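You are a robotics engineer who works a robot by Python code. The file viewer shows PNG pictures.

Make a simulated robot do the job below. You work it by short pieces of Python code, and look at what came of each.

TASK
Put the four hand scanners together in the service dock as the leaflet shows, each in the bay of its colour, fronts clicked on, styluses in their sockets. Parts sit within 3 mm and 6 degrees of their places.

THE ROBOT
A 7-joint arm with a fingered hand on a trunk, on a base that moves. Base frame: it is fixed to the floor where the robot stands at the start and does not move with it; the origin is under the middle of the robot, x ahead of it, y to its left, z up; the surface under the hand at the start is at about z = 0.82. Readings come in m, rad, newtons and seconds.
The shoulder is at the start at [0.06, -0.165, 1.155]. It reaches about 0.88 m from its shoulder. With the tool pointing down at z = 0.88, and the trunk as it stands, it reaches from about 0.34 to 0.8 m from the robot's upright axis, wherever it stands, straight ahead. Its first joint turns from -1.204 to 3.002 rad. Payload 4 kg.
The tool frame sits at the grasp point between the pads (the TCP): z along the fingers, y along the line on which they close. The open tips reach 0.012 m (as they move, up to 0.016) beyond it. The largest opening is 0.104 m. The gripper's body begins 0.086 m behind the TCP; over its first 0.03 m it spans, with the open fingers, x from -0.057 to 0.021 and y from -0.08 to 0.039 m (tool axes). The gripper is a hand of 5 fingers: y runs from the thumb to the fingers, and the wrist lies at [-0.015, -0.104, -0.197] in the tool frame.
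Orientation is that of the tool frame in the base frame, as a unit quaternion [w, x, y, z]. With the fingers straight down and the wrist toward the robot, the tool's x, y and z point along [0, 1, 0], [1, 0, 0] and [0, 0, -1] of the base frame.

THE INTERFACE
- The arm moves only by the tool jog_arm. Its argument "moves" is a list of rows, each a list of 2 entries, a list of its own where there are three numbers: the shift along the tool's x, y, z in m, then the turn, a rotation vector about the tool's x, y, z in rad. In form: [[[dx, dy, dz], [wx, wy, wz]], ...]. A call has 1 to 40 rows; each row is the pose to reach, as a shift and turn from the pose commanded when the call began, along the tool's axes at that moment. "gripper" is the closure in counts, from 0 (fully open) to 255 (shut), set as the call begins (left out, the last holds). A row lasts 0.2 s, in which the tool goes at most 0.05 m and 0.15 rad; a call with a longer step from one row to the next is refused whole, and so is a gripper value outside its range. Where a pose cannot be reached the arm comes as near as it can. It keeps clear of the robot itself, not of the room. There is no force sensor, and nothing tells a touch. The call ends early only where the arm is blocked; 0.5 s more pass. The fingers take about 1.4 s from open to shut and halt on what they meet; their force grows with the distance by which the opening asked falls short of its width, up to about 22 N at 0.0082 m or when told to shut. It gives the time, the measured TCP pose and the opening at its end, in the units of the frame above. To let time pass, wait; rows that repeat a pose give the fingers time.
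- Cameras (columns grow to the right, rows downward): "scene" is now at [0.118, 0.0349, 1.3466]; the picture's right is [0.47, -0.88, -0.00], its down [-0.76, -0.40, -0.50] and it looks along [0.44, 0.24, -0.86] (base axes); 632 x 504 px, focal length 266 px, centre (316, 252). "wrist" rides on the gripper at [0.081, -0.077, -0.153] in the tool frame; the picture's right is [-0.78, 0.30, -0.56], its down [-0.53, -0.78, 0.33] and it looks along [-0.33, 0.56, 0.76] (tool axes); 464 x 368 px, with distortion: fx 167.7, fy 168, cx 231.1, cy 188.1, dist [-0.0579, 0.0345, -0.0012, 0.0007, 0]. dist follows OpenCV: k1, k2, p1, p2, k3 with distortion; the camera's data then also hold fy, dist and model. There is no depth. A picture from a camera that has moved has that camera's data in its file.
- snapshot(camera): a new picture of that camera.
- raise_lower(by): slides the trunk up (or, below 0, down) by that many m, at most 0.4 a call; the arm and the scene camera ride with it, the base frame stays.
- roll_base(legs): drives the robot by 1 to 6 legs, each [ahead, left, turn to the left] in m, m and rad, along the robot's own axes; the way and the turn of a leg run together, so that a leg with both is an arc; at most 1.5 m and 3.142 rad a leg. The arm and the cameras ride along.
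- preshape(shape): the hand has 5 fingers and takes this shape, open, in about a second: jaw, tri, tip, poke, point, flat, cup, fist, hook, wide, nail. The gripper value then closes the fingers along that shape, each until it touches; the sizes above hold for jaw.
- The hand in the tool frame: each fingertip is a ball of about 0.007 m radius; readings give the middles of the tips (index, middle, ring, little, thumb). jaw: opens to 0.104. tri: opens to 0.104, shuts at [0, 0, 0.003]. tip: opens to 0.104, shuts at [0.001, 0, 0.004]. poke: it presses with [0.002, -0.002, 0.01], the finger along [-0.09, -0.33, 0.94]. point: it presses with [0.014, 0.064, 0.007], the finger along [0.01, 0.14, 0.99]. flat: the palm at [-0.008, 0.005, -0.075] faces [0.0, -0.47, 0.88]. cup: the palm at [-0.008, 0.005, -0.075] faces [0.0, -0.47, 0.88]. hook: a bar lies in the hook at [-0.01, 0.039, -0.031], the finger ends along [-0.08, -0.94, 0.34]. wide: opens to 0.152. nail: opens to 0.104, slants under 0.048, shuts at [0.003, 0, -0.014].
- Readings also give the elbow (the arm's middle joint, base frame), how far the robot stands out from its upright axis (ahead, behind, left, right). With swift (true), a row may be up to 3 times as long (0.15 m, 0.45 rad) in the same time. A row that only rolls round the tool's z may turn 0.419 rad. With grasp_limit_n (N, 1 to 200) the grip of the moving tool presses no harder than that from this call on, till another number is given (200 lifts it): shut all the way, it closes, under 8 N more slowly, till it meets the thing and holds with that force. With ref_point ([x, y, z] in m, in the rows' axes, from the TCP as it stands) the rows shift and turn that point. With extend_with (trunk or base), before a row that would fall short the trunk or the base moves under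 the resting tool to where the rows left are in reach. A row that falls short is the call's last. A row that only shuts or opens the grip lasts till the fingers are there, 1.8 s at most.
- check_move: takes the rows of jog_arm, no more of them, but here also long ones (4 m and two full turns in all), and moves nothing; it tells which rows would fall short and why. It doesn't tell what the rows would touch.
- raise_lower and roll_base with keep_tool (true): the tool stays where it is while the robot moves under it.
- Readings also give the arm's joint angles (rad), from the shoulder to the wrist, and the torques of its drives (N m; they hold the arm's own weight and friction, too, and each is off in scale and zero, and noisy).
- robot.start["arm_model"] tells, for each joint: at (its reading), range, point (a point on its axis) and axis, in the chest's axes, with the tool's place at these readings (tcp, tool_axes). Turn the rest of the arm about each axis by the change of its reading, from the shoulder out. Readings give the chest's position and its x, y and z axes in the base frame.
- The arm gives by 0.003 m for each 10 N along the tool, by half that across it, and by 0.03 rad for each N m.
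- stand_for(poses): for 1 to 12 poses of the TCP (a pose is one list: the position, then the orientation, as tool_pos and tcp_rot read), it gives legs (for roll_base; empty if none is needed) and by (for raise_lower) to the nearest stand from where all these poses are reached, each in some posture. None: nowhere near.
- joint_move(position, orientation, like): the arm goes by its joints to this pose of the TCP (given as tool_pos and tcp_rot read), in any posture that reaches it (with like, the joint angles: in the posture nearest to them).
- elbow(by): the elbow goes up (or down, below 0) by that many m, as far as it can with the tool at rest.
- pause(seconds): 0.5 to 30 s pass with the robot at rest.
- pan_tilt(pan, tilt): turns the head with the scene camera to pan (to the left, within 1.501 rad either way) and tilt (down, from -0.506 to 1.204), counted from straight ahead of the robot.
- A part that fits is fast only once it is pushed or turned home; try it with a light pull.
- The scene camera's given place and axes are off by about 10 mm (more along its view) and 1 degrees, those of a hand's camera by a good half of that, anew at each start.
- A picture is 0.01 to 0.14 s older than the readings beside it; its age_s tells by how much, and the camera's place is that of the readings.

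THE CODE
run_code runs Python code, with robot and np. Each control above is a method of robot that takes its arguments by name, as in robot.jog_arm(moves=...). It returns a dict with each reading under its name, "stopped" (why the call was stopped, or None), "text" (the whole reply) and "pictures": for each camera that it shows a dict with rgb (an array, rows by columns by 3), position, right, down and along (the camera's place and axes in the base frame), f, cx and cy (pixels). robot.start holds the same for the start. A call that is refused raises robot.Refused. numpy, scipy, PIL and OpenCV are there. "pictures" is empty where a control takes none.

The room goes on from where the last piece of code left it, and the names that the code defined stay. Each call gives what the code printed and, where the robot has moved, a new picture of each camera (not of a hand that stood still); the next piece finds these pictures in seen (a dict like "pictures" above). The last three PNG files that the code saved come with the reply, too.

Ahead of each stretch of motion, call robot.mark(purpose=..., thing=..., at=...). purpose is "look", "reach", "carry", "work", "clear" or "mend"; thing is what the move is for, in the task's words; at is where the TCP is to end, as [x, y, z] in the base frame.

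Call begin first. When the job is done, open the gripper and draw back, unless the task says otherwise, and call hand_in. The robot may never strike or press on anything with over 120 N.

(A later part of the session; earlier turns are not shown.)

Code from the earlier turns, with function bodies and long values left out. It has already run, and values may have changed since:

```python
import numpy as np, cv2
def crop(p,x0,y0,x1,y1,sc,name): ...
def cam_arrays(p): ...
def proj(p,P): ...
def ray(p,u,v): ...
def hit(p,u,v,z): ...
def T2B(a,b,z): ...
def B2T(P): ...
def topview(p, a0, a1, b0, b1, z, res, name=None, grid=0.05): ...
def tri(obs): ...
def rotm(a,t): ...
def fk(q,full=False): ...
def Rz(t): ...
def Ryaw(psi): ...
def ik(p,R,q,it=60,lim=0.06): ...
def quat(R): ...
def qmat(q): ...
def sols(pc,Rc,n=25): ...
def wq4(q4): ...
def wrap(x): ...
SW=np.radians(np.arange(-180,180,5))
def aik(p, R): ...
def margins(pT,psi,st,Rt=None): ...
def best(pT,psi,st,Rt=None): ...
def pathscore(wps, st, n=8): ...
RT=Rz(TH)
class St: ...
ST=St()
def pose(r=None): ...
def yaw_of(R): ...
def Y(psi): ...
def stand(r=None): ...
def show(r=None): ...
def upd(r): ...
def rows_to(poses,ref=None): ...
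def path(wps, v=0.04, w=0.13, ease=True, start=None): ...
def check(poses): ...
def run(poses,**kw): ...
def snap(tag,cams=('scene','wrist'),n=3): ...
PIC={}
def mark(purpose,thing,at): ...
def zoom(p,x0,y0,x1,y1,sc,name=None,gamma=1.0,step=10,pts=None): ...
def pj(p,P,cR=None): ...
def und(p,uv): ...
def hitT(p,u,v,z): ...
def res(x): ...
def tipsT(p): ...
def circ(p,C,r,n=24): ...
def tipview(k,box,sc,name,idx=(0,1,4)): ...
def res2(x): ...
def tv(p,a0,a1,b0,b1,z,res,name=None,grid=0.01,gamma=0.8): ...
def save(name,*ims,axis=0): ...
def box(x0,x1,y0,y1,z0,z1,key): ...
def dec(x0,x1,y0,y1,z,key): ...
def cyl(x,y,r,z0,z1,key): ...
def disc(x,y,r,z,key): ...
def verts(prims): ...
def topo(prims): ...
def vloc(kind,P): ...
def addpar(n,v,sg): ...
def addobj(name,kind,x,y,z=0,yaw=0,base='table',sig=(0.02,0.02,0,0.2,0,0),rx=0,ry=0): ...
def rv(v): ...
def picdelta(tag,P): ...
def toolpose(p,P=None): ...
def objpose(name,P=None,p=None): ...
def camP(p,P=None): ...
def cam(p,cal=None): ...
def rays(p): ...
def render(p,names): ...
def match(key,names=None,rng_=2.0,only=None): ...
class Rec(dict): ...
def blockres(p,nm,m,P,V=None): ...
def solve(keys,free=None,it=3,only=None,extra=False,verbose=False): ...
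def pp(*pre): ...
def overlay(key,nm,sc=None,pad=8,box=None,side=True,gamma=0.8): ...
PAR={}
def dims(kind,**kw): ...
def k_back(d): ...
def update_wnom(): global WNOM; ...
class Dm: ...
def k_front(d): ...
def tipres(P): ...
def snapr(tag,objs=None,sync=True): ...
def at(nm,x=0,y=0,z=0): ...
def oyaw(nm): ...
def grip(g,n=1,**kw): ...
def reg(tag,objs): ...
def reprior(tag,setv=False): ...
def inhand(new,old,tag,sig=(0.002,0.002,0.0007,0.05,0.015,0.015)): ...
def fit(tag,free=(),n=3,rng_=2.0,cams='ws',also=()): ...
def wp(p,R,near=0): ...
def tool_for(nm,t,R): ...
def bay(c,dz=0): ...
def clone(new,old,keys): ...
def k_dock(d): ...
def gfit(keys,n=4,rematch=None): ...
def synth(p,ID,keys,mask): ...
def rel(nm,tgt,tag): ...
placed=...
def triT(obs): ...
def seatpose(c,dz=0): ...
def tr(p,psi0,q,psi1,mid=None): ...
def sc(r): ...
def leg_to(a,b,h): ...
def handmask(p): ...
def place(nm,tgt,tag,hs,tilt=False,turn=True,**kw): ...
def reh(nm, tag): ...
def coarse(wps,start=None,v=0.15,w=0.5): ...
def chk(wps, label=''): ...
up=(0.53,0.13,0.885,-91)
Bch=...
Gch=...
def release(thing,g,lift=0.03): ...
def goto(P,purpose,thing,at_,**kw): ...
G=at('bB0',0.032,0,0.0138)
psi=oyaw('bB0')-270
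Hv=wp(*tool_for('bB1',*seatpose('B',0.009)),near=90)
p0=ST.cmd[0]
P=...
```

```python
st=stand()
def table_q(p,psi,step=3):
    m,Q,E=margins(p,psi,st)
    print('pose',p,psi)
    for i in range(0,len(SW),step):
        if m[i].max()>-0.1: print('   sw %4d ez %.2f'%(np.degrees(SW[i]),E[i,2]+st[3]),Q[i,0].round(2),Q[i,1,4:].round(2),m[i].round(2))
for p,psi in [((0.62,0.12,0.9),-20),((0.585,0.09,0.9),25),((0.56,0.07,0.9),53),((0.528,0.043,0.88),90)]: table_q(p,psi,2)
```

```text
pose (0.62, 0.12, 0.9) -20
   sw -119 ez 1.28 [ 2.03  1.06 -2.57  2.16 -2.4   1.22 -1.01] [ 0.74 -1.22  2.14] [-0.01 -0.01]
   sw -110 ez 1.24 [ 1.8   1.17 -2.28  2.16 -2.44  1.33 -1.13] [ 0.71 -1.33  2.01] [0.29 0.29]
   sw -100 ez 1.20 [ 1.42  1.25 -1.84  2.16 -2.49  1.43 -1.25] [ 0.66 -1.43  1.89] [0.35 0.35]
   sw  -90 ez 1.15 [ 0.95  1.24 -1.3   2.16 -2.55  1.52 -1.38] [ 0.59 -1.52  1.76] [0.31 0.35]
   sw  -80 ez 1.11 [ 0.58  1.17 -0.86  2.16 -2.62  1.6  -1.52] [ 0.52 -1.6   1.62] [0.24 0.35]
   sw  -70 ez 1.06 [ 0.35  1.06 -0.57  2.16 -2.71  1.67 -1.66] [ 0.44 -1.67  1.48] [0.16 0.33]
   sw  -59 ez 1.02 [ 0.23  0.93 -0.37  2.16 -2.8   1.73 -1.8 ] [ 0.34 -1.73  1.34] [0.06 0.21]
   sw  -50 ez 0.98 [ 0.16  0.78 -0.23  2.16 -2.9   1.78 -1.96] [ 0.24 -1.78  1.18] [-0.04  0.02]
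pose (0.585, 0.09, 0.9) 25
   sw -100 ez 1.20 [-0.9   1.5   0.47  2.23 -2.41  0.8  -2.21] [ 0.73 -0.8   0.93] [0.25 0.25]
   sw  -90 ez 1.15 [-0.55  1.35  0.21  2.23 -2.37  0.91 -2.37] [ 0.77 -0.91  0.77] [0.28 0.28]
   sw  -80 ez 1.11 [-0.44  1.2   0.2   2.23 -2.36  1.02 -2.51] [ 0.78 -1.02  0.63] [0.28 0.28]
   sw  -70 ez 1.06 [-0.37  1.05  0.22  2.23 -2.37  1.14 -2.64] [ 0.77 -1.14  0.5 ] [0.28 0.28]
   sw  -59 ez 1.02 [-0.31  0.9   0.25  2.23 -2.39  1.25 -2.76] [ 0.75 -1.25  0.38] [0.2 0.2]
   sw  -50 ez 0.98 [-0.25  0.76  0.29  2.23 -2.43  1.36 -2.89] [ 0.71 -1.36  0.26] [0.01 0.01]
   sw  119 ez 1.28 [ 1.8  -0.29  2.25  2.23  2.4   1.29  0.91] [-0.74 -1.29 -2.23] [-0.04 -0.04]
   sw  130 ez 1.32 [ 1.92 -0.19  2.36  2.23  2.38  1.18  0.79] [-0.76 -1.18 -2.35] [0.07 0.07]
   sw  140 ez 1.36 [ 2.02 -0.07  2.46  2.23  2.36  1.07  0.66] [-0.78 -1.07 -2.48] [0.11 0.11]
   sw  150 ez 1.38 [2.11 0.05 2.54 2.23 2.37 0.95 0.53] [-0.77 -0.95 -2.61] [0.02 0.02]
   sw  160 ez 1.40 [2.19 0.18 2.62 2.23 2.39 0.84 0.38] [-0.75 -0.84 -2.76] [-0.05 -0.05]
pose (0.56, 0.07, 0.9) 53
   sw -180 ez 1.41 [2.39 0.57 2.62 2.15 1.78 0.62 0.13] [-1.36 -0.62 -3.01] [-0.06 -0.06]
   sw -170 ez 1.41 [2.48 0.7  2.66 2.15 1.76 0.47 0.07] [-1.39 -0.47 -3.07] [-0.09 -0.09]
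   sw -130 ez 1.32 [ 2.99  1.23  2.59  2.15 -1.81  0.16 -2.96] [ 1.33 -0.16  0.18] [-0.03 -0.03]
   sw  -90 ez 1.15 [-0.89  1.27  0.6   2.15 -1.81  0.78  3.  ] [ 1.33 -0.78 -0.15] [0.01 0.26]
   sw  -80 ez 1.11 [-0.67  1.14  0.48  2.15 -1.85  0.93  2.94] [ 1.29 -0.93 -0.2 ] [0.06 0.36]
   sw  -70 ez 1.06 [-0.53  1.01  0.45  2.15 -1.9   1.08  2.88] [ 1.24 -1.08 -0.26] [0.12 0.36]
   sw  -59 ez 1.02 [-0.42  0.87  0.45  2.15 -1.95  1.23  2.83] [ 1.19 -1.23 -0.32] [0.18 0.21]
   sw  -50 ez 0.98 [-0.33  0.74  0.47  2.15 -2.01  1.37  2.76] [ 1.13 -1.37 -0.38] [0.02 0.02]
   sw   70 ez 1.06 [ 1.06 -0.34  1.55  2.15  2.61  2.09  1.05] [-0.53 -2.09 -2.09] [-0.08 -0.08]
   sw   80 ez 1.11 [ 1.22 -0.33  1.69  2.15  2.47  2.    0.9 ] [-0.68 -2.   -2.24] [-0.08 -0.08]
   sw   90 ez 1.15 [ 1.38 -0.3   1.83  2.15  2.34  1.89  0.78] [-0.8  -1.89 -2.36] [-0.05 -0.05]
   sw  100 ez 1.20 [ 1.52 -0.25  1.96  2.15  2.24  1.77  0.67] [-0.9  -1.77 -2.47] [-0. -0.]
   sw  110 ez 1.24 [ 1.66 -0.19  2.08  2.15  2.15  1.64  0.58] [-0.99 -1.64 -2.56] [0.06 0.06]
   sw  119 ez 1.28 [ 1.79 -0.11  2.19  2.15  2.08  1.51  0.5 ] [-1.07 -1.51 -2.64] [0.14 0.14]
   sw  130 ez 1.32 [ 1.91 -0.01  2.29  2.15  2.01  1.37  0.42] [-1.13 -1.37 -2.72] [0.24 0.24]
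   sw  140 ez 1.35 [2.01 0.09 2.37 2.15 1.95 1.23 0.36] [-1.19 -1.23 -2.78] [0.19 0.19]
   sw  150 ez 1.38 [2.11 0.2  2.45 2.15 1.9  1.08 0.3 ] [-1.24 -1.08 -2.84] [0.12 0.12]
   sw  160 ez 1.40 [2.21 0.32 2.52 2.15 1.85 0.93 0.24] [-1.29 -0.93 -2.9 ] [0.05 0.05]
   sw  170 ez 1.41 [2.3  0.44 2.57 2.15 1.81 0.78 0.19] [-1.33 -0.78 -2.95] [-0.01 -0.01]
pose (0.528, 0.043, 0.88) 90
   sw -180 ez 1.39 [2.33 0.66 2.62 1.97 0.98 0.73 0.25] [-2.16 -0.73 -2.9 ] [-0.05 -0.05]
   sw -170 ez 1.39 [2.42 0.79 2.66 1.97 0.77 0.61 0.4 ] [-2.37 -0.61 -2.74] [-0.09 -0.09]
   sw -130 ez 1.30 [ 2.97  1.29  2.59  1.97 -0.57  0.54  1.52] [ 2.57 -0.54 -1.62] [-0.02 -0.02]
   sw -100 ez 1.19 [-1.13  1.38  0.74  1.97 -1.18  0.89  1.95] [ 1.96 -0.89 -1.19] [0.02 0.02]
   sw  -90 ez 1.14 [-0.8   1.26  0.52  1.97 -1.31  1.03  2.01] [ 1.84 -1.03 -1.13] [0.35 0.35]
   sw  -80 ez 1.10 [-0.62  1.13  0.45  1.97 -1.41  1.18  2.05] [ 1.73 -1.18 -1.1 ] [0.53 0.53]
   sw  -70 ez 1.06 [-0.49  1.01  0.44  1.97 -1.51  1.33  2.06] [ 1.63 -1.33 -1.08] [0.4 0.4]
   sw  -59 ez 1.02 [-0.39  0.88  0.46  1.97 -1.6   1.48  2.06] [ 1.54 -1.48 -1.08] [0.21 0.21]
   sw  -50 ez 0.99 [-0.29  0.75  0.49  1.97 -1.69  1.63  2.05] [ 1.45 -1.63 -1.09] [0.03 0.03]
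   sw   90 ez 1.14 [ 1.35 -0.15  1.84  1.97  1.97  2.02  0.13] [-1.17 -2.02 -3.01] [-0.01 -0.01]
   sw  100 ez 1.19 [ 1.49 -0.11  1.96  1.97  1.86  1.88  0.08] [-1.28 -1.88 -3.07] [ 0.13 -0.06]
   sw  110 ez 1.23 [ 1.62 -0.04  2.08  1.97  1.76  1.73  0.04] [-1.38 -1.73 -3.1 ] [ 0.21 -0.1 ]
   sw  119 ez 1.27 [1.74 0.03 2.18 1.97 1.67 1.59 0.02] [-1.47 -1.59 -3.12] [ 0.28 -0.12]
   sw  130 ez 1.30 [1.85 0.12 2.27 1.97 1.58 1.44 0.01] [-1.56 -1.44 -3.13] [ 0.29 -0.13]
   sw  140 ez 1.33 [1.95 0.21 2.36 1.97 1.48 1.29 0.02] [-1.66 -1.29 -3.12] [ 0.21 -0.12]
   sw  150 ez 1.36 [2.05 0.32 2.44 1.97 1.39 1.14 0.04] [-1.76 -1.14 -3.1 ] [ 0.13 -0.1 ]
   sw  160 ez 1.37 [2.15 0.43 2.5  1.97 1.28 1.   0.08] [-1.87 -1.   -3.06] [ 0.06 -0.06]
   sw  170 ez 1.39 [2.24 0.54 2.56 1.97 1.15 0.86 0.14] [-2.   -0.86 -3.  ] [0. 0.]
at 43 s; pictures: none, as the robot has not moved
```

```python
Hv=wp(*tool_for('bB1',*seatpose('B',0.009)),near=-270)
WB=[(p0[0],p0[1],p0[2]+0.028,-92.3),(0.66,0.165,0.897,-116),(0.58,0.09,0.9,-205),(Hv[0],Hv[1],Hv[2]+0.025,*Hv[3:]),Hv]
P=path(WB,v=0.04,w=0.145); print(len(P)); check(P)
def chkp(wps,label,v=0.09,w=0.3):
    P=path(wps,v=v,w=w,ease=False); r=robot.check_move(moves=rows_to(P)); t=r['text'].split('fingertips at')[0].strip(); print(label,len(P),t)
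    import re; m=re.search(r'row (\d+)',t)
    if m: p,R=P[int(m.group(1))-1]; print('    at',p.round(3),round(yaw_of(R)))
chkp(WB+[(0.528,0.043,0.89,-270),(0.509,0.397,0.885,-271),(0.509,0.397,0.837,-271),(0.509,0.397,0.885,-271),(0.53,0.2,0.9,-180),(0.528,-0.047,0.885,-90),(0.528,-0.047,0.847,-90)],'G at -271')
chkp(WB+[(0.528,0.043,0.89,-270),(0.509,0.397,0.885,-91),(0.509,0.397,0.837,-91)],'G at -91')
table_q((0.509,0.397,0.837),89,2); table_q((0.509,0.397,0.837),-91,2)
```

```text
25
every row is in reach
fingertips at the last pose, as now bent (base frame): [[0.44, 0.288, 0.851], [0.455, 0.295, 0.851], [0.487, 0.267, 0.915], [0.496, 0.271, 0.921], [0.475, 0.231, 0.853]]
G at -271 28 every row is in reach
G at -91 23 every row is in reach
pose (0.509, 0.397, 0.837) 89
   sw -140 ez 1.29 [ 1.85  0.38 -2.61  1.85  3.    0.1  -1.24] [-0.14 -0.1   1.9 ] [-0.14 -0.04]
   sw -130 ez 1.27 [ 1.77  0.49 -2.46  1.85 -2.32  0.16 -2.31] [ 0.82 -0.16  0.84] [0.1 0.1]
   sw -119 ez 1.23 [ 1.66  0.59 -2.3   1.85 -2.05  0.28 -2.68] [ 1.09 -0.28  0.46] [0.27 0.27]
   sw -110 ez 1.20 [ 1.52  0.67 -2.11  1.85 -1.98  0.41 -2.87] [ 1.16 -0.41  0.28] [0.14 0.46]
   sw -100 ez 1.16 [ 1.36  0.72 -1.89  1.85 -1.97  0.54 -2.99] [ 1.17 -0.54  0.15] [0.01 0.66]
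   sw  -90 ez 1.12 [ 1.18  0.75 -1.66  1.85 -1.99  0.67 -3.09] [ 1.16 -0.67  0.05] [-0.08  0.66]
   sw  -80 ez 1.08 [ 1.    0.75 -1.43  1.85 -2.02  0.8   3.11] [ 1.12 -0.8  -0.03] [-0.11  0.51]
   sw  -70 ez 1.04 [ 0.82  0.71 -1.2   1.85 -2.06  0.93  3.02] [ 1.08 -0.93 -0.12] [-0.02  0.32]
   sw  -59 ez 1.01 [ 0.67  0.65 -0.99  1.85 -2.12  1.06  2.94] [ 1.02 -1.06 -0.2 ] [0.07 0.14]
   sw  -50 ez 0.98 [ 0.54  0.57 -0.81  1.85 -2.18  1.18  2.85] [ 0.96 -1.18 -0.29] [-0.02 -0.02]
pose (0.509, 0.397, 0.837) -91
   sw -150 ez 1.28 [ 1.79 -0.22 -2.59  1.32 -0.89  1.32 -0.05] [ 2.25 -1.32  3.09] [-0.03 -0.09]
   sw -140 ez 1.26 [ 1.72 -0.13 -2.46  1.32 -1.04  1.41  0.02] [ 2.1  -1.41 -3.13] [ 0.1  -0.12]
   sw -130 ez 1.24 [ 1.65 -0.06 -2.33  1.32 -1.18  1.51  0.06] [ 1.96 -1.51 -3.08] [ 0.2  -0.07]
   sw -119 ez 1.21 [ 1.57  0.01 -2.19  1.32 -1.32  1.61  0.1 ] [ 1.82 -1.61 -3.04] [ 0.26 -0.04]
   sw -110 ez 1.18 [ 1.49  0.06 -2.05  1.32 -1.45  1.72  0.12] [ 1.69 -1.72 -3.02] [ 0.29 -0.02]
   sw -100 ez 1.15 [ 1.39  0.1  -1.9   1.32 -1.59  1.83  0.13] [ 1.56 -1.83 -3.02] [ 0.18 -0.01]
   sw  -90 ez 1.12 [ 1.29  0.13 -1.75  1.32 -1.73  1.94  0.12] [ 1.42 -1.94 -3.03] [ 0.07 -0.02]
   sw  -80 ez 1.09 [ 1.18  0.14 -1.59  1.32 -1.87  2.05  0.09] [ 1.27 -2.05 -3.05] [-0.04 -0.05]
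at 43 s; pictures: scene, wrist
```

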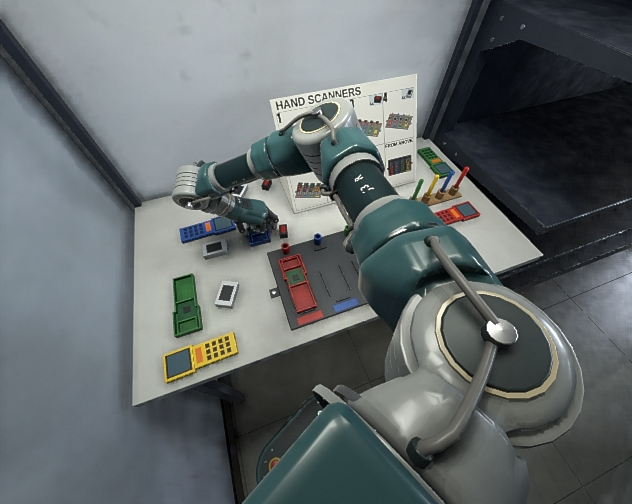

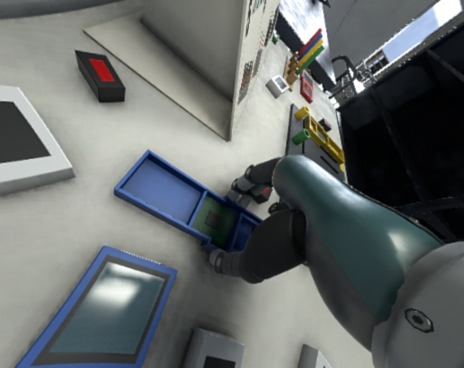

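```python
goto(P,'carry','blue back shell',np.array(Hv[:3])-[0,0,0.009])
snapr('p15',sync=False); reh('bB1','p15'); fit('p15',['bB1'],n=5); rel('bB1',seatpose('B'),'p15')
save('a.png',overlay('p15_w',None,box=(80,110,330,330),sc=4,side=False),overlay('p15_s','bB1',side=False),axis=1)
```

```text
t 48.6 tcp [0.528  0.0436 0.8533] yaw 89.69 zaxis [-0.0213 -0.0034] gap 0.0503 stopped None
   q [ 1.3   1.64 -1.86  1.92 -1.02  0.72  1.84] elbow [ 0.33  -0.231  1.22 ] stand [ 0.077  0.207 24.257  1.223]
p15 tool [0.528  0.0439 0.8534] yaw 89.79 z [-0.0232 -0.0036]  minus cmd [-0.2  0.7 -1.9] rot [-0.15  0.04  0.23]
[('w', 'dk', 1007, 1060, 0.26), ('w', 'bB1', 458, 544, 0.1), ('s', 'dk', 603, 648, 0.13), ('s', 'bB1', 173, 186, 0.11)]
p15_w: d0=-0.24(0.08) d1=-0.83(0.04) d2=0.05(0.04) d3=-0.02(0.01) d4=-0.08(0.02) d5=-0.01(0.01)
p15_s: d0=0.25(0.20) d1=-0.61(0.23) d2=-0.58(0.16) d3=0.03(0.02) d4=-0.01(0.02) d5=0.00(0.01)
bB1: x=30.87(0.06) y=1.45(0.09) z=-16.14(0.13) yaw=-180.36(0.09) rx=-0.88(0.19) ry=2.52(0.16)
  bB1 vs place: d(mm) [ 0.36 -0.39  5.87] rot xyz(deg) [ 0.65 -1.27 -0.17]
at 49 s; pictures: scene, wrist, a.png
```

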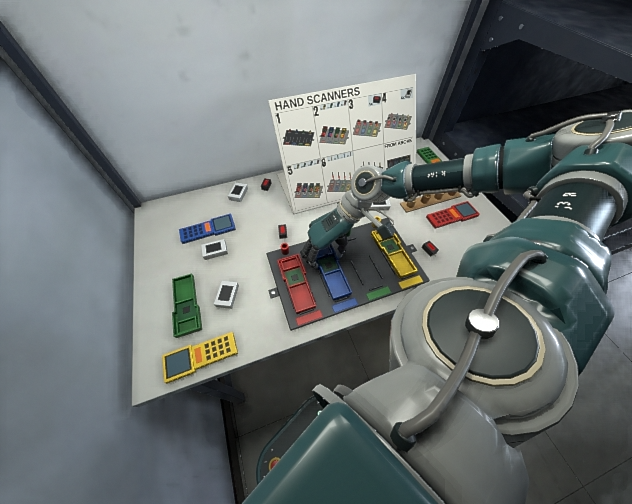

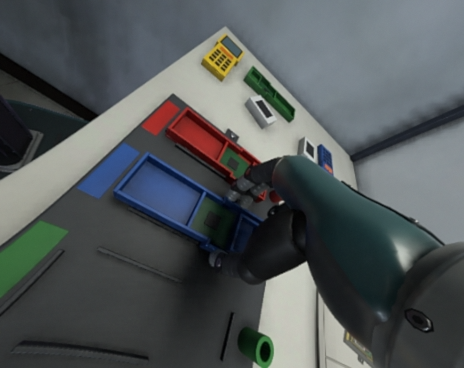

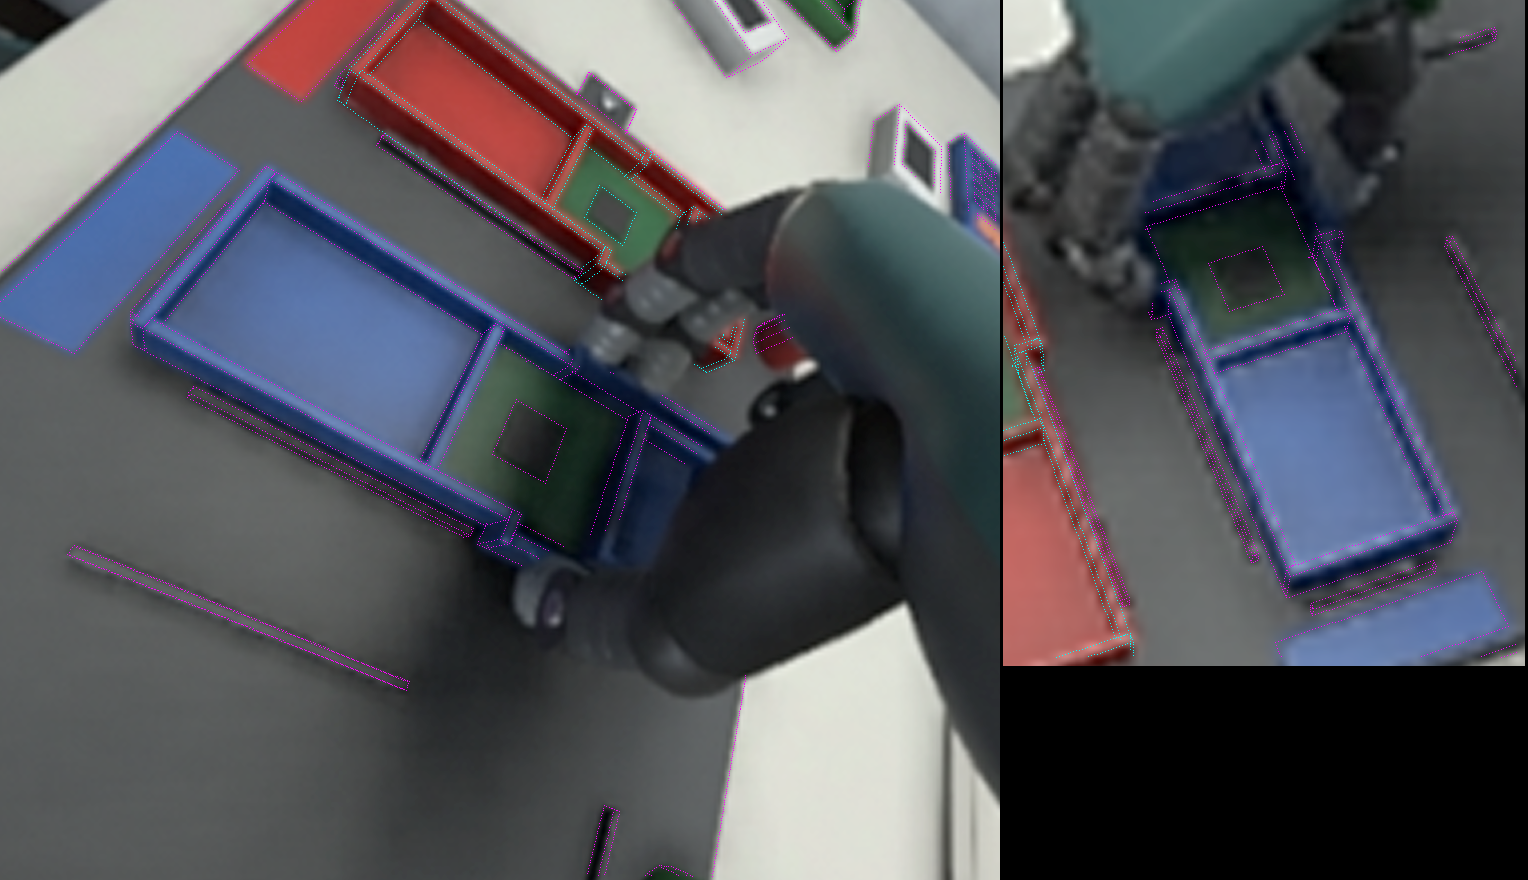

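```python
place('bB1',seatpose('B'),'p15',[0.004,0.0015,-0.0007])
snapr('p16',sync=False); reh('bB1','p16'); fit('p16',['bB1']); d,e=rel('bB1',seatpose('B'),'p16')
```

```text
t 49.6 tcp [0.5278 0.0433 0.8489] yaw 89.69 zaxis [-0.0213 -0.0034] gap 0.0504 stopped None
   q [ 1.29  1.63 -1.87  1.91 -1.01  0.71  1.82] elbow [ 0.328 -0.226  1.219] stand [ 0.077  0.207 24.249  1.223]
p16 tool [0.5271 0.0431 0.8486] yaw 89.81 z [-0.0238 -0.0051]  minus cmd [-0.2 -0.7  1.5] rot [-0.07  0.11 -0.15]
[('w', 'dk', 1032, 1122, 0.22), ('w', 'bB1', 495, 550, 0.12), ('s', 'dk', 594, 656, 0.13), ('s', 'bB1', 166, 179, 0.1)]
p16_w: d0=0.29(0.07) d1=0.90(0.04) d2=-0.27(0.04) d3=0.03(0.01) d4=-0.08(0.02) d5=-0.00(0.01)
p16_s: d0=0.10(0.20) d1=-0.66(0.24) d2=-0.48(0.16) d3=0.03(0.02) d4=-0.01(0.02) d5=0.01(0.01)
bB1: x=30.84(0.06) y=1.87(0.09) z=-15.89(0.13) yaw=-179.80(0.08) rx=-0.90(0.19) ry=1.93(0.16)
  bB1 vs place: d(mm) [-0.51 -0.47  0.55] rot xyz(deg) [ 0.63 -0.64  0.41]
at 50 s; pictures: scene, wrist
```

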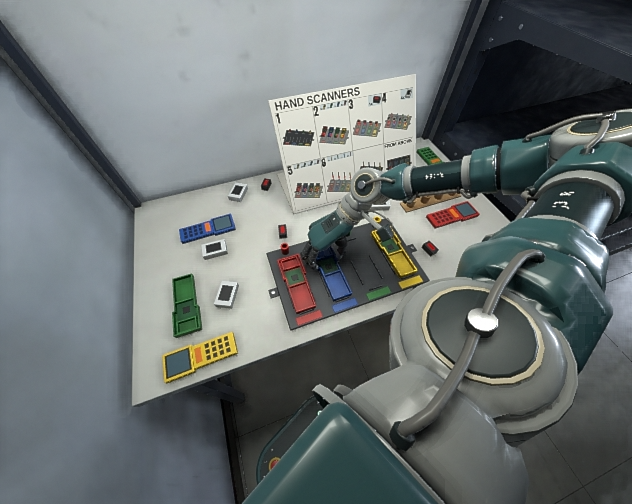

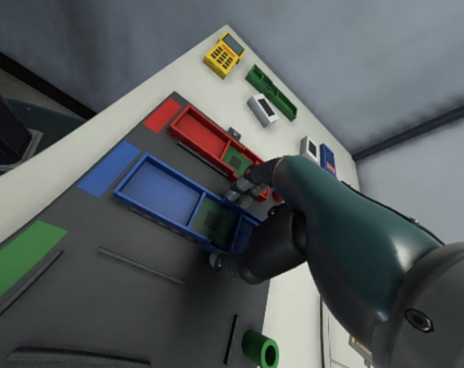

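```python
def chest_T():
    r=ST.r; return RT.T@np.array(r['chest position']), RT.T@np.array(r['chest axes']).T
def fkT(q):
    c,Rc=chest_T(); p,R,ps,_=fk(q,True); return c+Rc@p,Rc@R,c+ps@Rc.T
def ikT(p,R,q):
    c,Rc=chest_T(); return ik(Rc.T@(np.array(p)-c),Rc.T@R,q)
def simj(qa,qb,n=9):
    for s_ in np.linspace(0,1,n):
        p,R,ps=fkT(qa+(qb-qa)*s_); print('  %.2f'%s_,p.round(3),'yaw %4.0f tilt %3.0f'%(yaw_of(R),np.degrees(np.arccos(-R[2,2]))),'elbow',ps[3].round(2),'wrist',ps[5].round(2))
qn=np.array(ST.r['joint angles'])
qa,ok=ikT((0.528,0.043,0.90),Y(90),qn); print(qa,ok)
for like in ([1.77,0.49,-2.46,1.85,0.82,-0.16,0.84],[1.66,0.59,-2.3,1.85,1.09,-0.28,0.46],[1.36,0.72,-1.89,1.85,1.17,-0.54,0.15]):
    qb,ok=ikT((0.509,0.397,0.885),Y(89),like); print(qb,ok); simj(qa,qb)
```

```text
[ 1.3525  1.7168 -1.7781  1.988  -1.0655  0.8287  1.9236] True
[ 1.9266  0.4673 -2.5056  1.9187  1.0715 -0.1322  0.6886] False
  0.00 [0.528 0.043 0.9  ] yaw   90 tilt nan elbow [ 0.31 -0.24  1.22] wrist [ 0.54 -0.06  1.1 ]
  0.12 [0.531 0.139 0.915] yaw   94 tilt  13 elbow [ 0.36 -0.22  1.21] wrist [ 0.56 -0.01  1.08]
  0.25 [0.53  0.219 0.935] yaw   96 tilt  23 elbow [ 0.4  -0.19  1.21] wrist [0.57 0.05 1.08]
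  0.38 [0.528 0.286 0.951] yaw   95 tilt  29 elbow [ 0.44 -0.16  1.21] wrist [0.57 0.1  1.07]
  0.50 [0.524 0.339 0.957] yaw   93 tilt  31 elbow [ 0.48 -0.12  1.22] wrist [0.56 0.15 1.07]
  0.62 [0.52  0.379 0.95 ] yaw   91 tilt  28 elbow [ 0.5  -0.07  1.24] wrist [0.56 0.2  1.07]
  0.75 [0.514 0.404 0.933] yaw   90 tilt  22 elbow [ 0.52 -0.03  1.26] wrist [0.55 0.24 1.08]
  0.88 [0.51  0.411 0.91 ] yaw   89 tilt  12 elbow [0.53 0.02 1.29] wrist [0.53 0.27 1.08]
  1.00 [0.508 0.401 0.888] yaw   89 tilt   0 elbow [0.53 0.07 1.31] wrist [0.52 0.29 1.08]
[ 1.8237  0.5723 -2.3581  1.9186  1.2617 -0.2676  0.3995] True
  0.00 [0.528 0.043 0.9  ] yaw   90 tilt nan elbow [ 0.31 -0.24  1.22] wrist [ 0.54 -0.06  1.1 ]
  0.12 [0.537 0.138 0.92 ] yaw   94 tilt  14 elbow [ 0.35 -0.22  1.21] wrist [ 0.56 -0.01  1.09]
  0.25 [0.545 0.217 0.943] yaw   95 tilt  25 elbow [ 0.39 -0.2   1.21] wrist [0.57 0.04 1.08]
  0.38 [0.551 0.282 0.96 ] yaw   93 tilt  31 elbow [ 0.43 -0.17  1.21] wrist [0.57 0.09 1.07]
  0.50 [0.555 0.334 0.965] yaw   90 tilt  33 elbow [ 0.46 -0.13  1.21] wrist [0.57 0.14 1.07]
  0.62 [0.554 0.373 0.957] yaw   87 tilt  30 elbow [ 0.49 -0.09  1.23] wrist [0.56 0.18 1.08]
  0.75 [0.546 0.398 0.936] yaw   86 tilt  23 elbow [ 0.51 -0.05  1.24] wrist [0.55 0.22 1.08]
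  0.88 [0.53  0.406 0.91 ] yaw   87 tilt  13 elbow [ 0.53 -0.    1.26] wrist [0.54 0.26 1.08]
  1.00 [0.509 0.397 0.885] yaw   89 tilt nan elbow [0.53 0.04 1.28] wrist [0.52 0.29 1.08]
[ 1.4539  0.75   -1.8659  1.9186  1.2622 -0.6132  0.1435] True
  0.00 [0.528 0.043 0.9  ] yaw   90 tilt nan elbow [ 0.31 -0.24  1.22] wrist [ 0.54 -0.06  1.1 ]
  0.12 [0.553 0.133 0.926] yaw   93 tilt  16 elbow [ 0.35 -0.23  1.21] wrist [ 0.56 -0.02  1.09]
  0.25 [0.579 0.206 0.954] yaw   93 tilt  27 elbow [ 0.38 -0.21  1.21] wrist [0.57 0.03 1.09]
  0.38 [0.602 0.264 0.973] yaw   90 tilt  34 elbow [ 0.41 -0.18  1.2 ] wrist [0.57 0.07 1.08]
  0.50 [0.618 0.309 0.976] yaw   85 tilt  36 elbow [ 0.44 -0.15  1.19] wrist [0.57 0.12 1.08]
  0.62 [0.621 0.346 0.963] yaw   80 tilt  32 elbow [ 0.47 -0.12  1.19] wrist [0.57 0.16 1.08]
  0.75 [0.605 0.373 0.937] yaw   78 tilt  24 elbow [ 0.49 -0.09  1.19] wrist [0.56 0.21 1.08]
  0.88 [0.567 0.391 0.908] yaw   81 tilt  13 elbow [ 0.51 -0.05  1.19] wrist [0.54 0.25 1.08]
  1.00 [0.509 0.397 0.885] yaw   89 tilt nan elbow [ 0.52 -0.01  1.19] wrist [0.52 0.29 1.08]
at 50 s; pictures: none, as the robot has not moved
```

```python
def jmove(p,R,like,purpose,thing,at_):
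    mark(purpose,thing,at_)
    r=upd(robot.joint_move(position=[float(x) for x in RT@np.array(p)],orientation=quat(RT@R),like=[float(x) for x in like])); ST.cmd=(np.array(p,float),R); show()
    if r['stopped']: print(r['text'])
    return r
release('blue back shell',84,0.05)
placed('bB','bB1','dk',0,0.5*PAR['dock.p'])
p0=ST.cmd[0]; run(path([(p0[0],p0[1],0.895,89.8)],v=0.03))
G=at('bG0',0.032,0,0.0138); psi=oyaw('bG0')-90; print(G,psi)
qb,ok=ikT((G[0],G[1],0.875),Y(psi),[1.78,0.6,-2.3,1.92,1.26,-0.3,0.37]); print(qb,ok)
jmove((G[0],G[1],0.875),Y(psi),qb,'reach','green back shell',G)
snapr('p17'); fit('p17',['bB','bG0'])
```

```text
t 51.1 tcp [0.5279 0.0433 0.8492] yaw 89.69 zaxis [-0.0213 -0.0034] gap 0.072 stopped None
   q [ 1.29  1.63 -1.87  1.91 -1.01  0.71  1.82] elbow [ 0.328 -0.226  1.219] stand [ 0.077  0.207 24.249  1.223]
   tips [[0.0092, 0.0423, 0.0037], [-0.0087, 0.0424, 0.0052], [-0.0252, -0.0069, -0.0563], [-0.036, -0.0087, -0.0621], [0.0002, -0.0437, 0.003]]
t 52.3 tcp [0.5292 0.0452 0.8976] yaw 89.80 zaxis [-0.0039  0.0009] gap 0.0721 stopped None
   q [ 1.32  1.71 -1.76  1.99 -1.06  0.82  1.92] elbow [ 0.31  -0.235  1.23 ] stand [ 0.077  0.207 24.249  1.223]
[0.5086 0.3972 0.8367] 89.10132185611207
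[ 1.7606  0.5955 -2.3053  1.9044  1.2413 -0.3021  0.3729] True
t 55.9 tcp [0.508  0.3969 0.8759] yaw 89.10 zaxis [-0.0019  0.0004] gap 0.0721 stopped None
   q [ 1.73  0.63 -2.26  1.92  1.23 -0.34  0.35] elbow [0.533 0.031 1.256] stand [ 0.077  0.21  24.249  1.225]
p17 tool [0.5078 0.3966 0.875 ] yaw 89.07 z [-0.0051 -0.0001]  minus cmd [-0.8 -0.6  0. ] rot [-0.    0.29 -0.03]
[('w', 'bG0', 336, 388, 0.16), ('s', 'dk', 495, 528, 0.15), ('s', 'bG0', 112, 113, 0.1), ('s', 'bB', 254, 258, 0.08)]
p17_w: d0=-0.05(0.09) d1=-0.41(0.12) d2=0.90(0.08) d3=-0.03(0.03) d4=-0.17(0.02) d5=0.11(0.02)
p17_s: d0=0.11(0.30) d1=-0.38(0.33) d2=-0.13(0.22) d3=0.01(0.03) d4=-0.01(0.03) d5=0.01(0.02)
bB: x=-0.01(0.14) y=43.95(0.13) yaw=-0.01(0.13)
bG0: x=540.21(0.07) y=396.64(0.14) yaw=179.00(0.14)
at 56 s; pictures: scene, wrist
```

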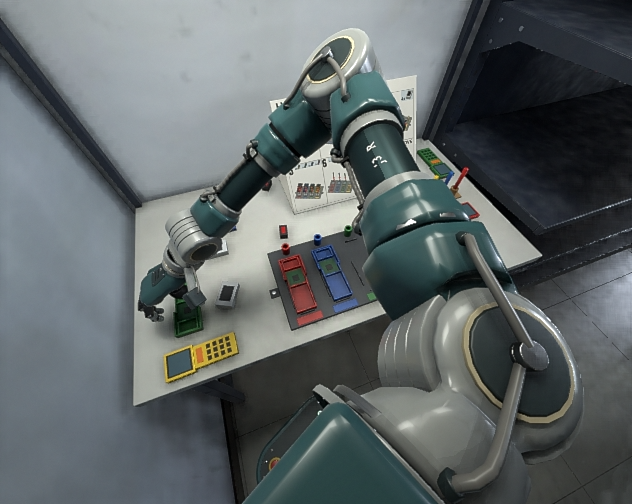

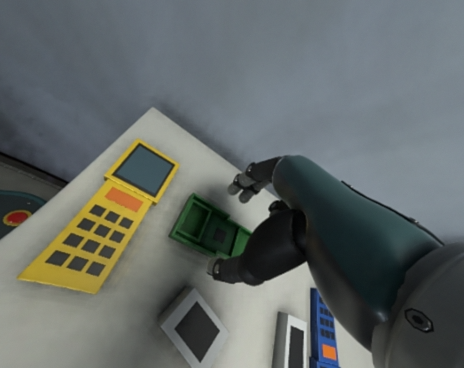

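```python
ST.cmd=toolpose(PIC['p17_w'])
G=at('bG0',0.032,0,0.0138); psi=oyaw('bG0')-90
WG=[(G[0],G[1],0.865,psi),(0.53,0.34,0.895,65),(0.58,0.12,0.9,-25),(0.5295,-0.049,0.88,-90.5),(0.5295,-0.049,0.855,-90.5)]
P=path([(*G,psi)]+WG,v=0.04,w=0.145); print(len(P)); r=check(P)
if 'every row is in reach' in r['text']:
    goto(path([(*G,psi)],v=0.018),'reach','green back shell',G)
    snapr('p18',sync=False); fit('p18',['bG0'],n=2); t,R=toolpose(PIC['p18_w']); print('tool-G',((t-G)*1000).round(1),yaw_of(R)-psi)
```

```text
26
every row is in reach
fingertips at the last pose, as now bent (base frame): [[0.526, 0.146, 0.851], [0.51, 0.139, 0.851], [0.475, 0.177, 0.91], [0.464, 0.173, 0.917], [0.483, 0.22, 0.852]]
t 57.0 tcp [0.5097 0.3966 0.835 ] yaw 89.10 zaxis [-0.0019  0.0004] gap 0.0721 stopped None
   q [ 1.6   0.64 -2.2   1.86  1.16 -0.35  0.34] elbow [0.533 0.03  1.215] stand [ 0.079  0.21  24.249  1.218]
p18 tool [0.5094 0.397  0.8355] yaw 89.14 z [-0.0036  0.0004]  minus cmd [ 1.2 -0.2 -1.2] rot [0.02 0.2  0.14]
[('w', 'bG0', 334, 412, 0.21), ('s', 'dk', 480, 500, 0.16), ('s', 'bG0', 75, 77, 0.08)]
p18_w: d0=0.04(0.07) d1=-1.32(0.09) d2=-0.39(0.06) d3=-0.04(0.03) d4=-0.10(0.02) d5=0.02(0.02)
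p18_s: d0=0.04(0.29) d1=-0.41(0.31) d2=-0.23(0.22) d3=0.00(0.03) d4=-0.00(0.03) d5=0.01(0.02)
bG0: x=540.23(0.06) y=396.44(0.09) yaw=178.84(0.08)
tool-G [ 1.  -1.  -1.1] 0.1649465591653012
at 57 s; pictures: scene, wrist
```

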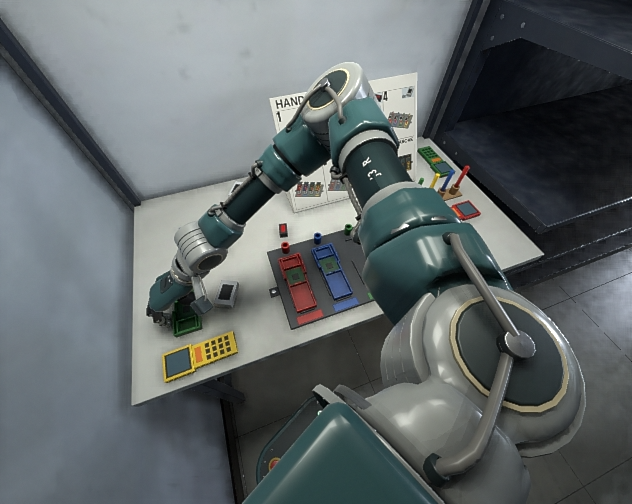

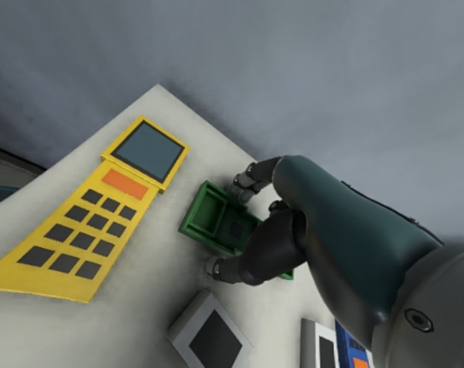

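```python
grip(255,grasp_limit_n=15)
snapr('p19',sync=False); fit('p19',['bG0'],n=3)
inhand('bG1','bG0','p19',sig=(0.002,0.002,0.002,0.05,0.04,0.04)); pp('bG1')
PAR['bG1.ry']-=0.027; PAR['bG1.z']-=0.0012
ST.cmd=toolpose(PIC['p19_w']); p0=ST.cmd[0]
Hv=wp(*tool_for('bG1',*seatpose('G',0.009)),near=-90); print(np.round(Hv,4))
P=path([(p0[0],p0[1],0.865,89),(0.53,0.34,0.895,65),(0.58,0.12,0.9,-25),(Hv[0],Hv[1],Hv[2]+0.025,*Hv[3:]),Hv],v=0.04,w=0.145)
goto(P,'carry','green back shell',np.array(Hv[:3])-[0,0,0.009])
snapr('p20',sync=False); reh('bG1','p20'); fit('p20',['bG1'],n=5); rel('bG1',seatpose('G'),'p20')
save('a.png',overlay('p20_w',None,box=(110,110,330,330),sc=4,side=False),overlay('p20_s','bG1',side=False),axis=1)
```

```text
t 58.3 tcp [0.5095 0.3964 0.8353] yaw 89.10 zaxis [-0.0015  0.0024] gap 0.0571 stopped None
   q [ 1.6   0.64 -2.2   1.86  1.16 -0.35  0.34] elbow [0.531 0.029 1.217] stand [ 0.079  0.21  24.249  1.218]
   tips [[0.0087, 0.0311, 0.0048], [-0.0093, 0.0343, 0.0026], [-0.0251, -0.0065, -0.0555], [-0.036, -0.0087, -0.0621], [-0.0002, -0.0393, 0.0031]]
p19 tool [0.5092 0.3969 0.8358] yaw 89.11 z [-0.0039  0.0008]  minus cmd [ 1.  -0.3 -0.9] rot [0.05 0.22 0.11]
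[('w', 'bG0', 267, 380, 0.35), ('s', 'dk', 517, 539, 0.16), ('s', 'bG0', 45, 55, 0.15)]
p19_w: d0=-0.09(0.07) d1=-1.32(0.09) d2=-0.84(0.06) d3=-0.06(0.03) d4=-0.12(0.02) d5=0.02(0.02)
p19_s: d0=0.11(0.29) d1=-0.38(0.33) d2=-0.30(0.21) d3=0.01(0.03) d4=-0.01(0.03) d5=0.00(0.02)
bG0: x=540.56(0.07) y=393.51(0.09) yaw=178.90(0.08)
bG1: x=-31.74(0.00) y=2.05(0.00) z=-12.47(0.00) yaw=-0.22(0.00) rx=-0.01(0.00) ry=0.10(0.00)
[  0.5275  -0.0495   0.8542 -90.1889   0.0144  -1.4436]
t 63.8 tcp [ 0.5268 -0.0464  0.8538] yaw -90.31 zaxis [-0.0252 -0.0025] gap 0.0502 stopped None
   q [ 1.28  1.44 -1.84  2.11  1.01 -1.74  2.78] elbow [ 0.387 -0.197  1.197] stand [ 0.078  0.208 24.257  1.221]
p20 tool [ 0.5267 -0.0468  0.8537] yaw -90.27 z [-0.0276 -0.0013]  minus cmd [-0.8  2.7 -0.5] rot [-0.09  0.14 -0.08]
[('w', 'dk', 1007, 1044, 0.13), ('w', 'bG1', 308, 353, 0.12), ('s', 'dk', 565, 615, 0.13), ('s', 'bG1', 101, 133, 0.18)]
p20_w: d0=-0.06(0.05) d1=0.63(0.05) d2=0.18(0.05) d3=-0.06(0.01) d4=-0.06(0.02) d5=0.02(0.01)
p20_s: d0=0.23(0.20) d1=-0.57(0.27) d2=-0.50(0.18) d3=0.02(0.02) d4=-0.01(0.02) d5=0.03(0.01)
bG1: x=-30.59(0.14) y=1.64(0.14) z=-15.11(0.21) yaw=0.83(0.07) rx=0.29(0.26) ry=-3.38(0.16)
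  bG1 vs place: d(mm) [0.1  2.47 7.16] rot xyz(deg) [ 0.14 -1.86  0.99]
at 64 s; pictures: scene, wrist, a.png
```

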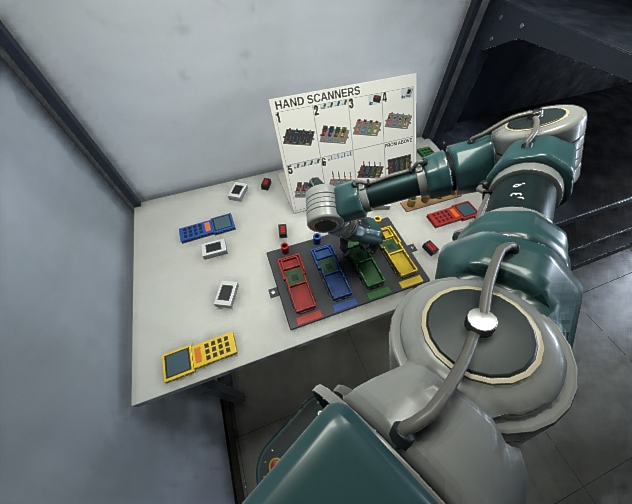

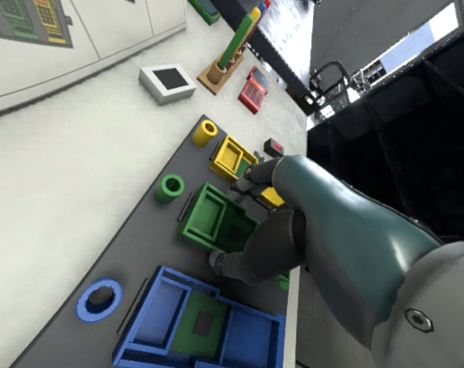

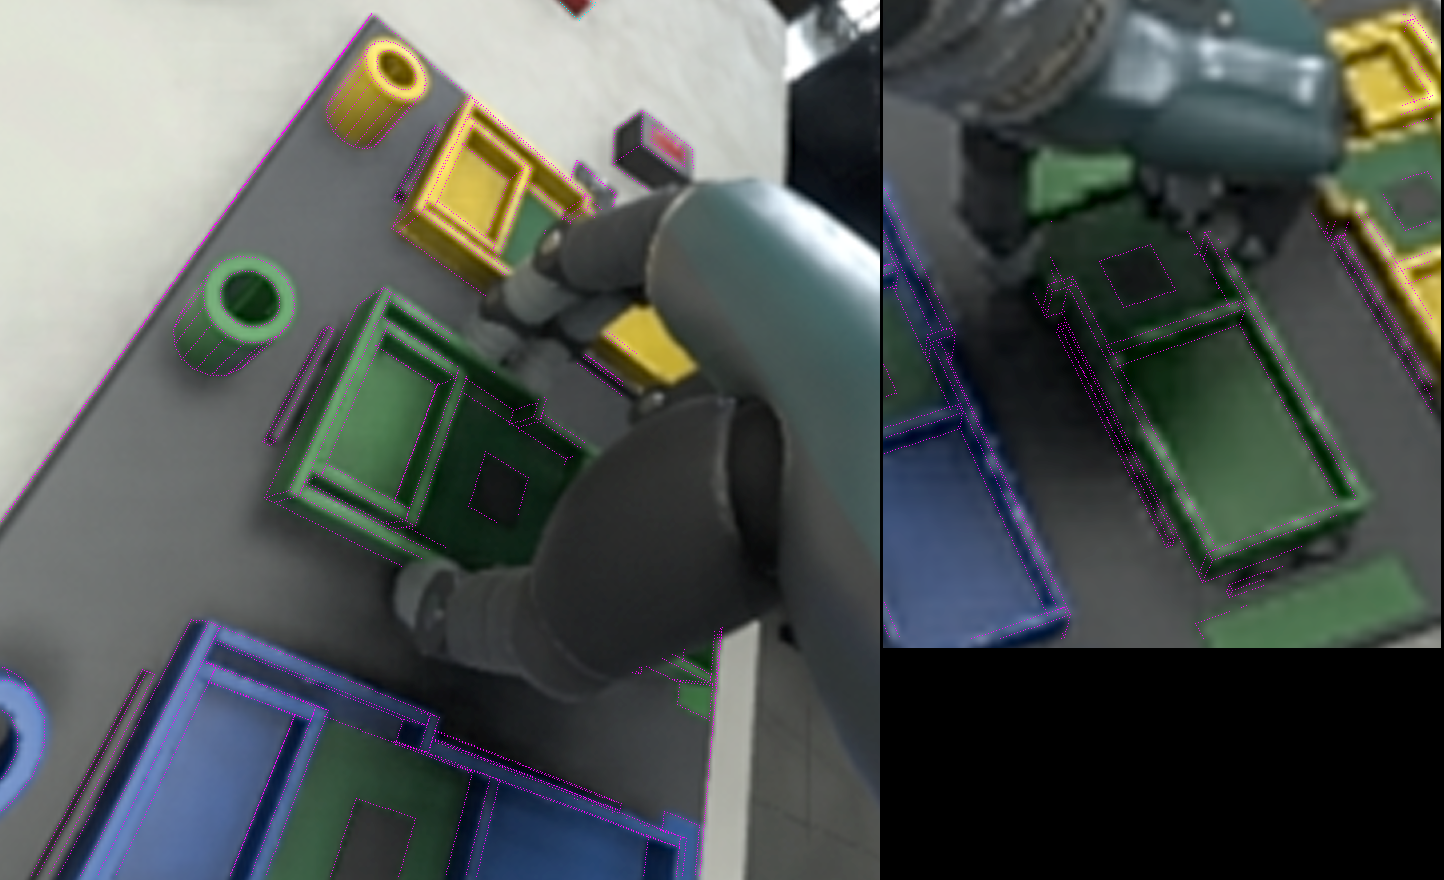

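```python
place('bG1',seatpose('G'),'p20',[0.0065,0.005,0.002,-0.0007],tilt=True)
snapr('p21',sync=False); reh('bG1','p21'); fit('p21',['bG1']); d,e=rel('bG1',seatpose('G'),'p21')
```

```text
t 64.8 tcp [ 0.5287 -0.0497  0.8499] yaw -91.34 zaxis [-0.0514 -0.0003] gap 0.0507 stopped None
   q [ 1.28  1.43 -1.84  2.08  1.04 -1.73  2.76] elbow [ 0.391 -0.193  1.197] stand [ 0.077  0.209 24.257  1.221]
p21 tool [ 0.5281 -0.0498  0.8502] yaw -91.29 z [-0.0502  0.0006]  minus cmd [ 1.2 -0.2  5.3] rot [ 0.25 -0.51 -0.05]
[('w', 'dk', 1084, 1115, 0.15), ('w', 'bG1', 350, 375, 0.16), ('s', 'dk', 568, 620, 0.13), ('s', 'bG1', 106, 122, 0.23)]
p21_w: d0=0.27(0.05) d1=0.24(0.05) d2=0.03(0.05) d3=0.04(0.01) d4=0.04(0.02) d5=0.07(0.01)
p21_s: d0=0.33(0.20) d1=-0.58(0.27) d2=-0.65(0.18) d3=0.01(0.02) d4=-0.01(0.02) d5=0.02(0.01)
bG1: x=-30.13(0.13) y=3.30(0.13) z=-14.24(0.20) yaw=-0.62(0.07) rx=0.09(0.25) ry=-3.52(0.15)
  bG1 vs place: d(mm) [1.49 1.58 5.51] rot xyz(deg) [ 0.1  -0.61 -1.43]
at 65 s; pictures: scene, wrist
```

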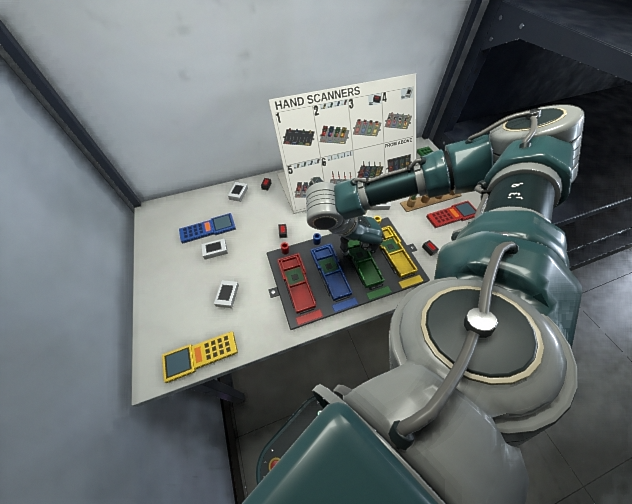

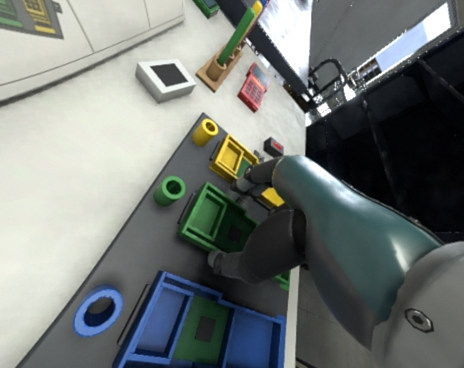

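```python
mark('mend','green back shell',seatpose('G',0.015)[0]+[0.031,0,0])
p,R=ST.cmd; run([(p+[0,0,0.006],R),(p+[0,0,0.011],R)])
snapr('p22',sync=False); reh('bG1','p22'); fit('p22',['bG1'],n=4); d,e=rel('bG1',seatpose('G'),'p22')
```

```text
t 65.7 tcp [ 0.5253 -0.0499  0.8561] yaw -91.35 zaxis [-0.0549  0.0026] gap 0.0507 stopped None
   q [ 1.28  1.44 -1.83  2.09  1.04 -1.75  2.75] elbow [ 0.383 -0.195  1.199] stand [ 0.076  0.208 24.249  1.221]
p22 tool [ 0.5257 -0.0508  0.8563] yaw -91.17 z [-0.0544 -0.0004]  minus cmd [-1.2 -1.3  0.4] rot [ 0.19 -0.26  0.07]
[('w', 'dk', 1049, 1080, 0.13), ('w', 'bG1', 333, 364, 0.14), ('s', 'dk', 581, 641, 0.11), ('s', 'bG1', 113, 130, 0.15)]
p22_w: d0=-0.69(0.05) d1=0.37(0.05) d2=0.17(0.05) d3=0.09(0.01) d4=-0.04(0.02) d5=-0.03(0.01)
p22_s: d0=0.01(0.20) d1=-0.76(0.26) d2=-0.55(0.18) d3=0.03(0.02) d4=-0.02(0.02) d5=0.03(0.01)
bG1: x=-31.38(0.14) y=2.39(0.13) z=-14.80(0.19) yaw=0.91(0.07) rx=0.13(0.25) ry=-2.49(0.16)
  bG1 vs place: d(mm) [-2.2  -1.08 11.2 ] rot xyz(deg) [0.15 0.59 0.12]
at 66 s; pictures: scene, wrist
```

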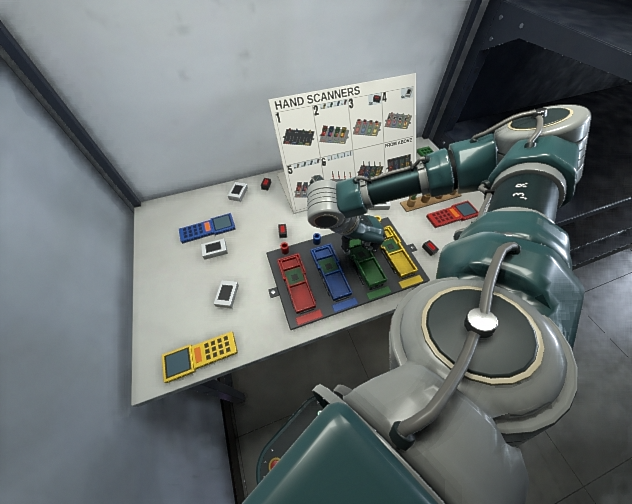

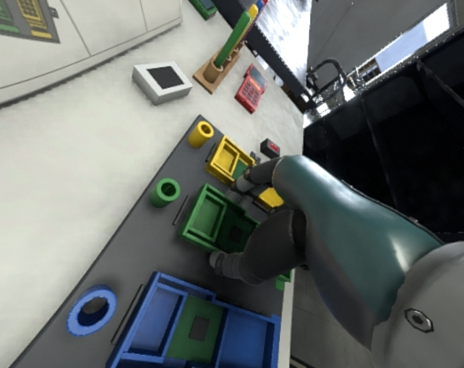

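```python
TRUE={'cmd':ST.cmd}; HIST=[]
_run=run
def run(poses,**kw):
    p0,R0_=ST.cmd; tp,tR=TRUE['cmd']; q0=np.array(ST.r['joint angles'])
    tr_=[(tp+tR@(R0_.T@(p-p0)),tR@R0_.T@R) for p,R in poses]
    r=_run(poses,**kw); TRUE['cmd']=tr_[-1]; HIST.append(dict(path=[(tp,tR)]+tr_,q0=q0,r={k:v for k,v in r.items() if k not in('pictures','text')},tag=None)); return r
t,R=seatpose('G')
place('bG1',(t+[-0.0007,-0.0003,0],R),'p22',[0.009,0.007])
snapr('p23',sync=False); HIST[-1]['tag']='p23'; reh('bG1','p23'); fit('p23',['bG1'],n=3); d,e=rel('bG1',seatpose('G'),'p23')
```

```text
t 66.6 tcp [ 0.5269 -0.0486  0.8527] yaw -91.34 zaxis [-0.0553  0.0006] gap 0.0504 stopped None
   q [ 1.28  1.43 -1.83  2.08  1.04 -1.74  2.76] elbow [ 0.389 -0.192  1.197] stand [ 0.076  0.208 24.249  1.221]
p23 tool [ 0.5275 -0.0486  0.8528] yaw -91.28 z [-0.0548 -0.    ]  minus cmd [0.7 2.2 0.4] rot [-0.08  0.06  0.04]
[('w', 'dk', 1030, 1059, 0.14), ('w', 'bG1', 362, 380, 0.15), ('s', 'dk', 582, 628, 0.12), ('s', 'bG1', 120, 145, 0.22)]
p23_w: d0=-0.47(0.05) d1=-1.04(0.05) d2=0.45(0.05) d3=0.04(0.01) d4=-0.04(0.02) d5=0.08(0.01)
p23_s: d0=0.11(0.20) d1=-0.60(0.26) d2=-0.48(0.18) d3=0.02(0.02) d4=-0.01(0.02) d5=0.03(0.01)
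bG1: x=-30.80(0.14) y=2.51(0.13) z=-14.58(0.20) yaw=0.52(0.07) rx=0.18(0.25) ry=-2.67(0.16)
  bG1 vs place: d(mm) [0.72 0.94 8.1 ] rot xyz(deg) [ 0.16  0.44 -0.27]
at 67 s; pictures: scene, wrist
```

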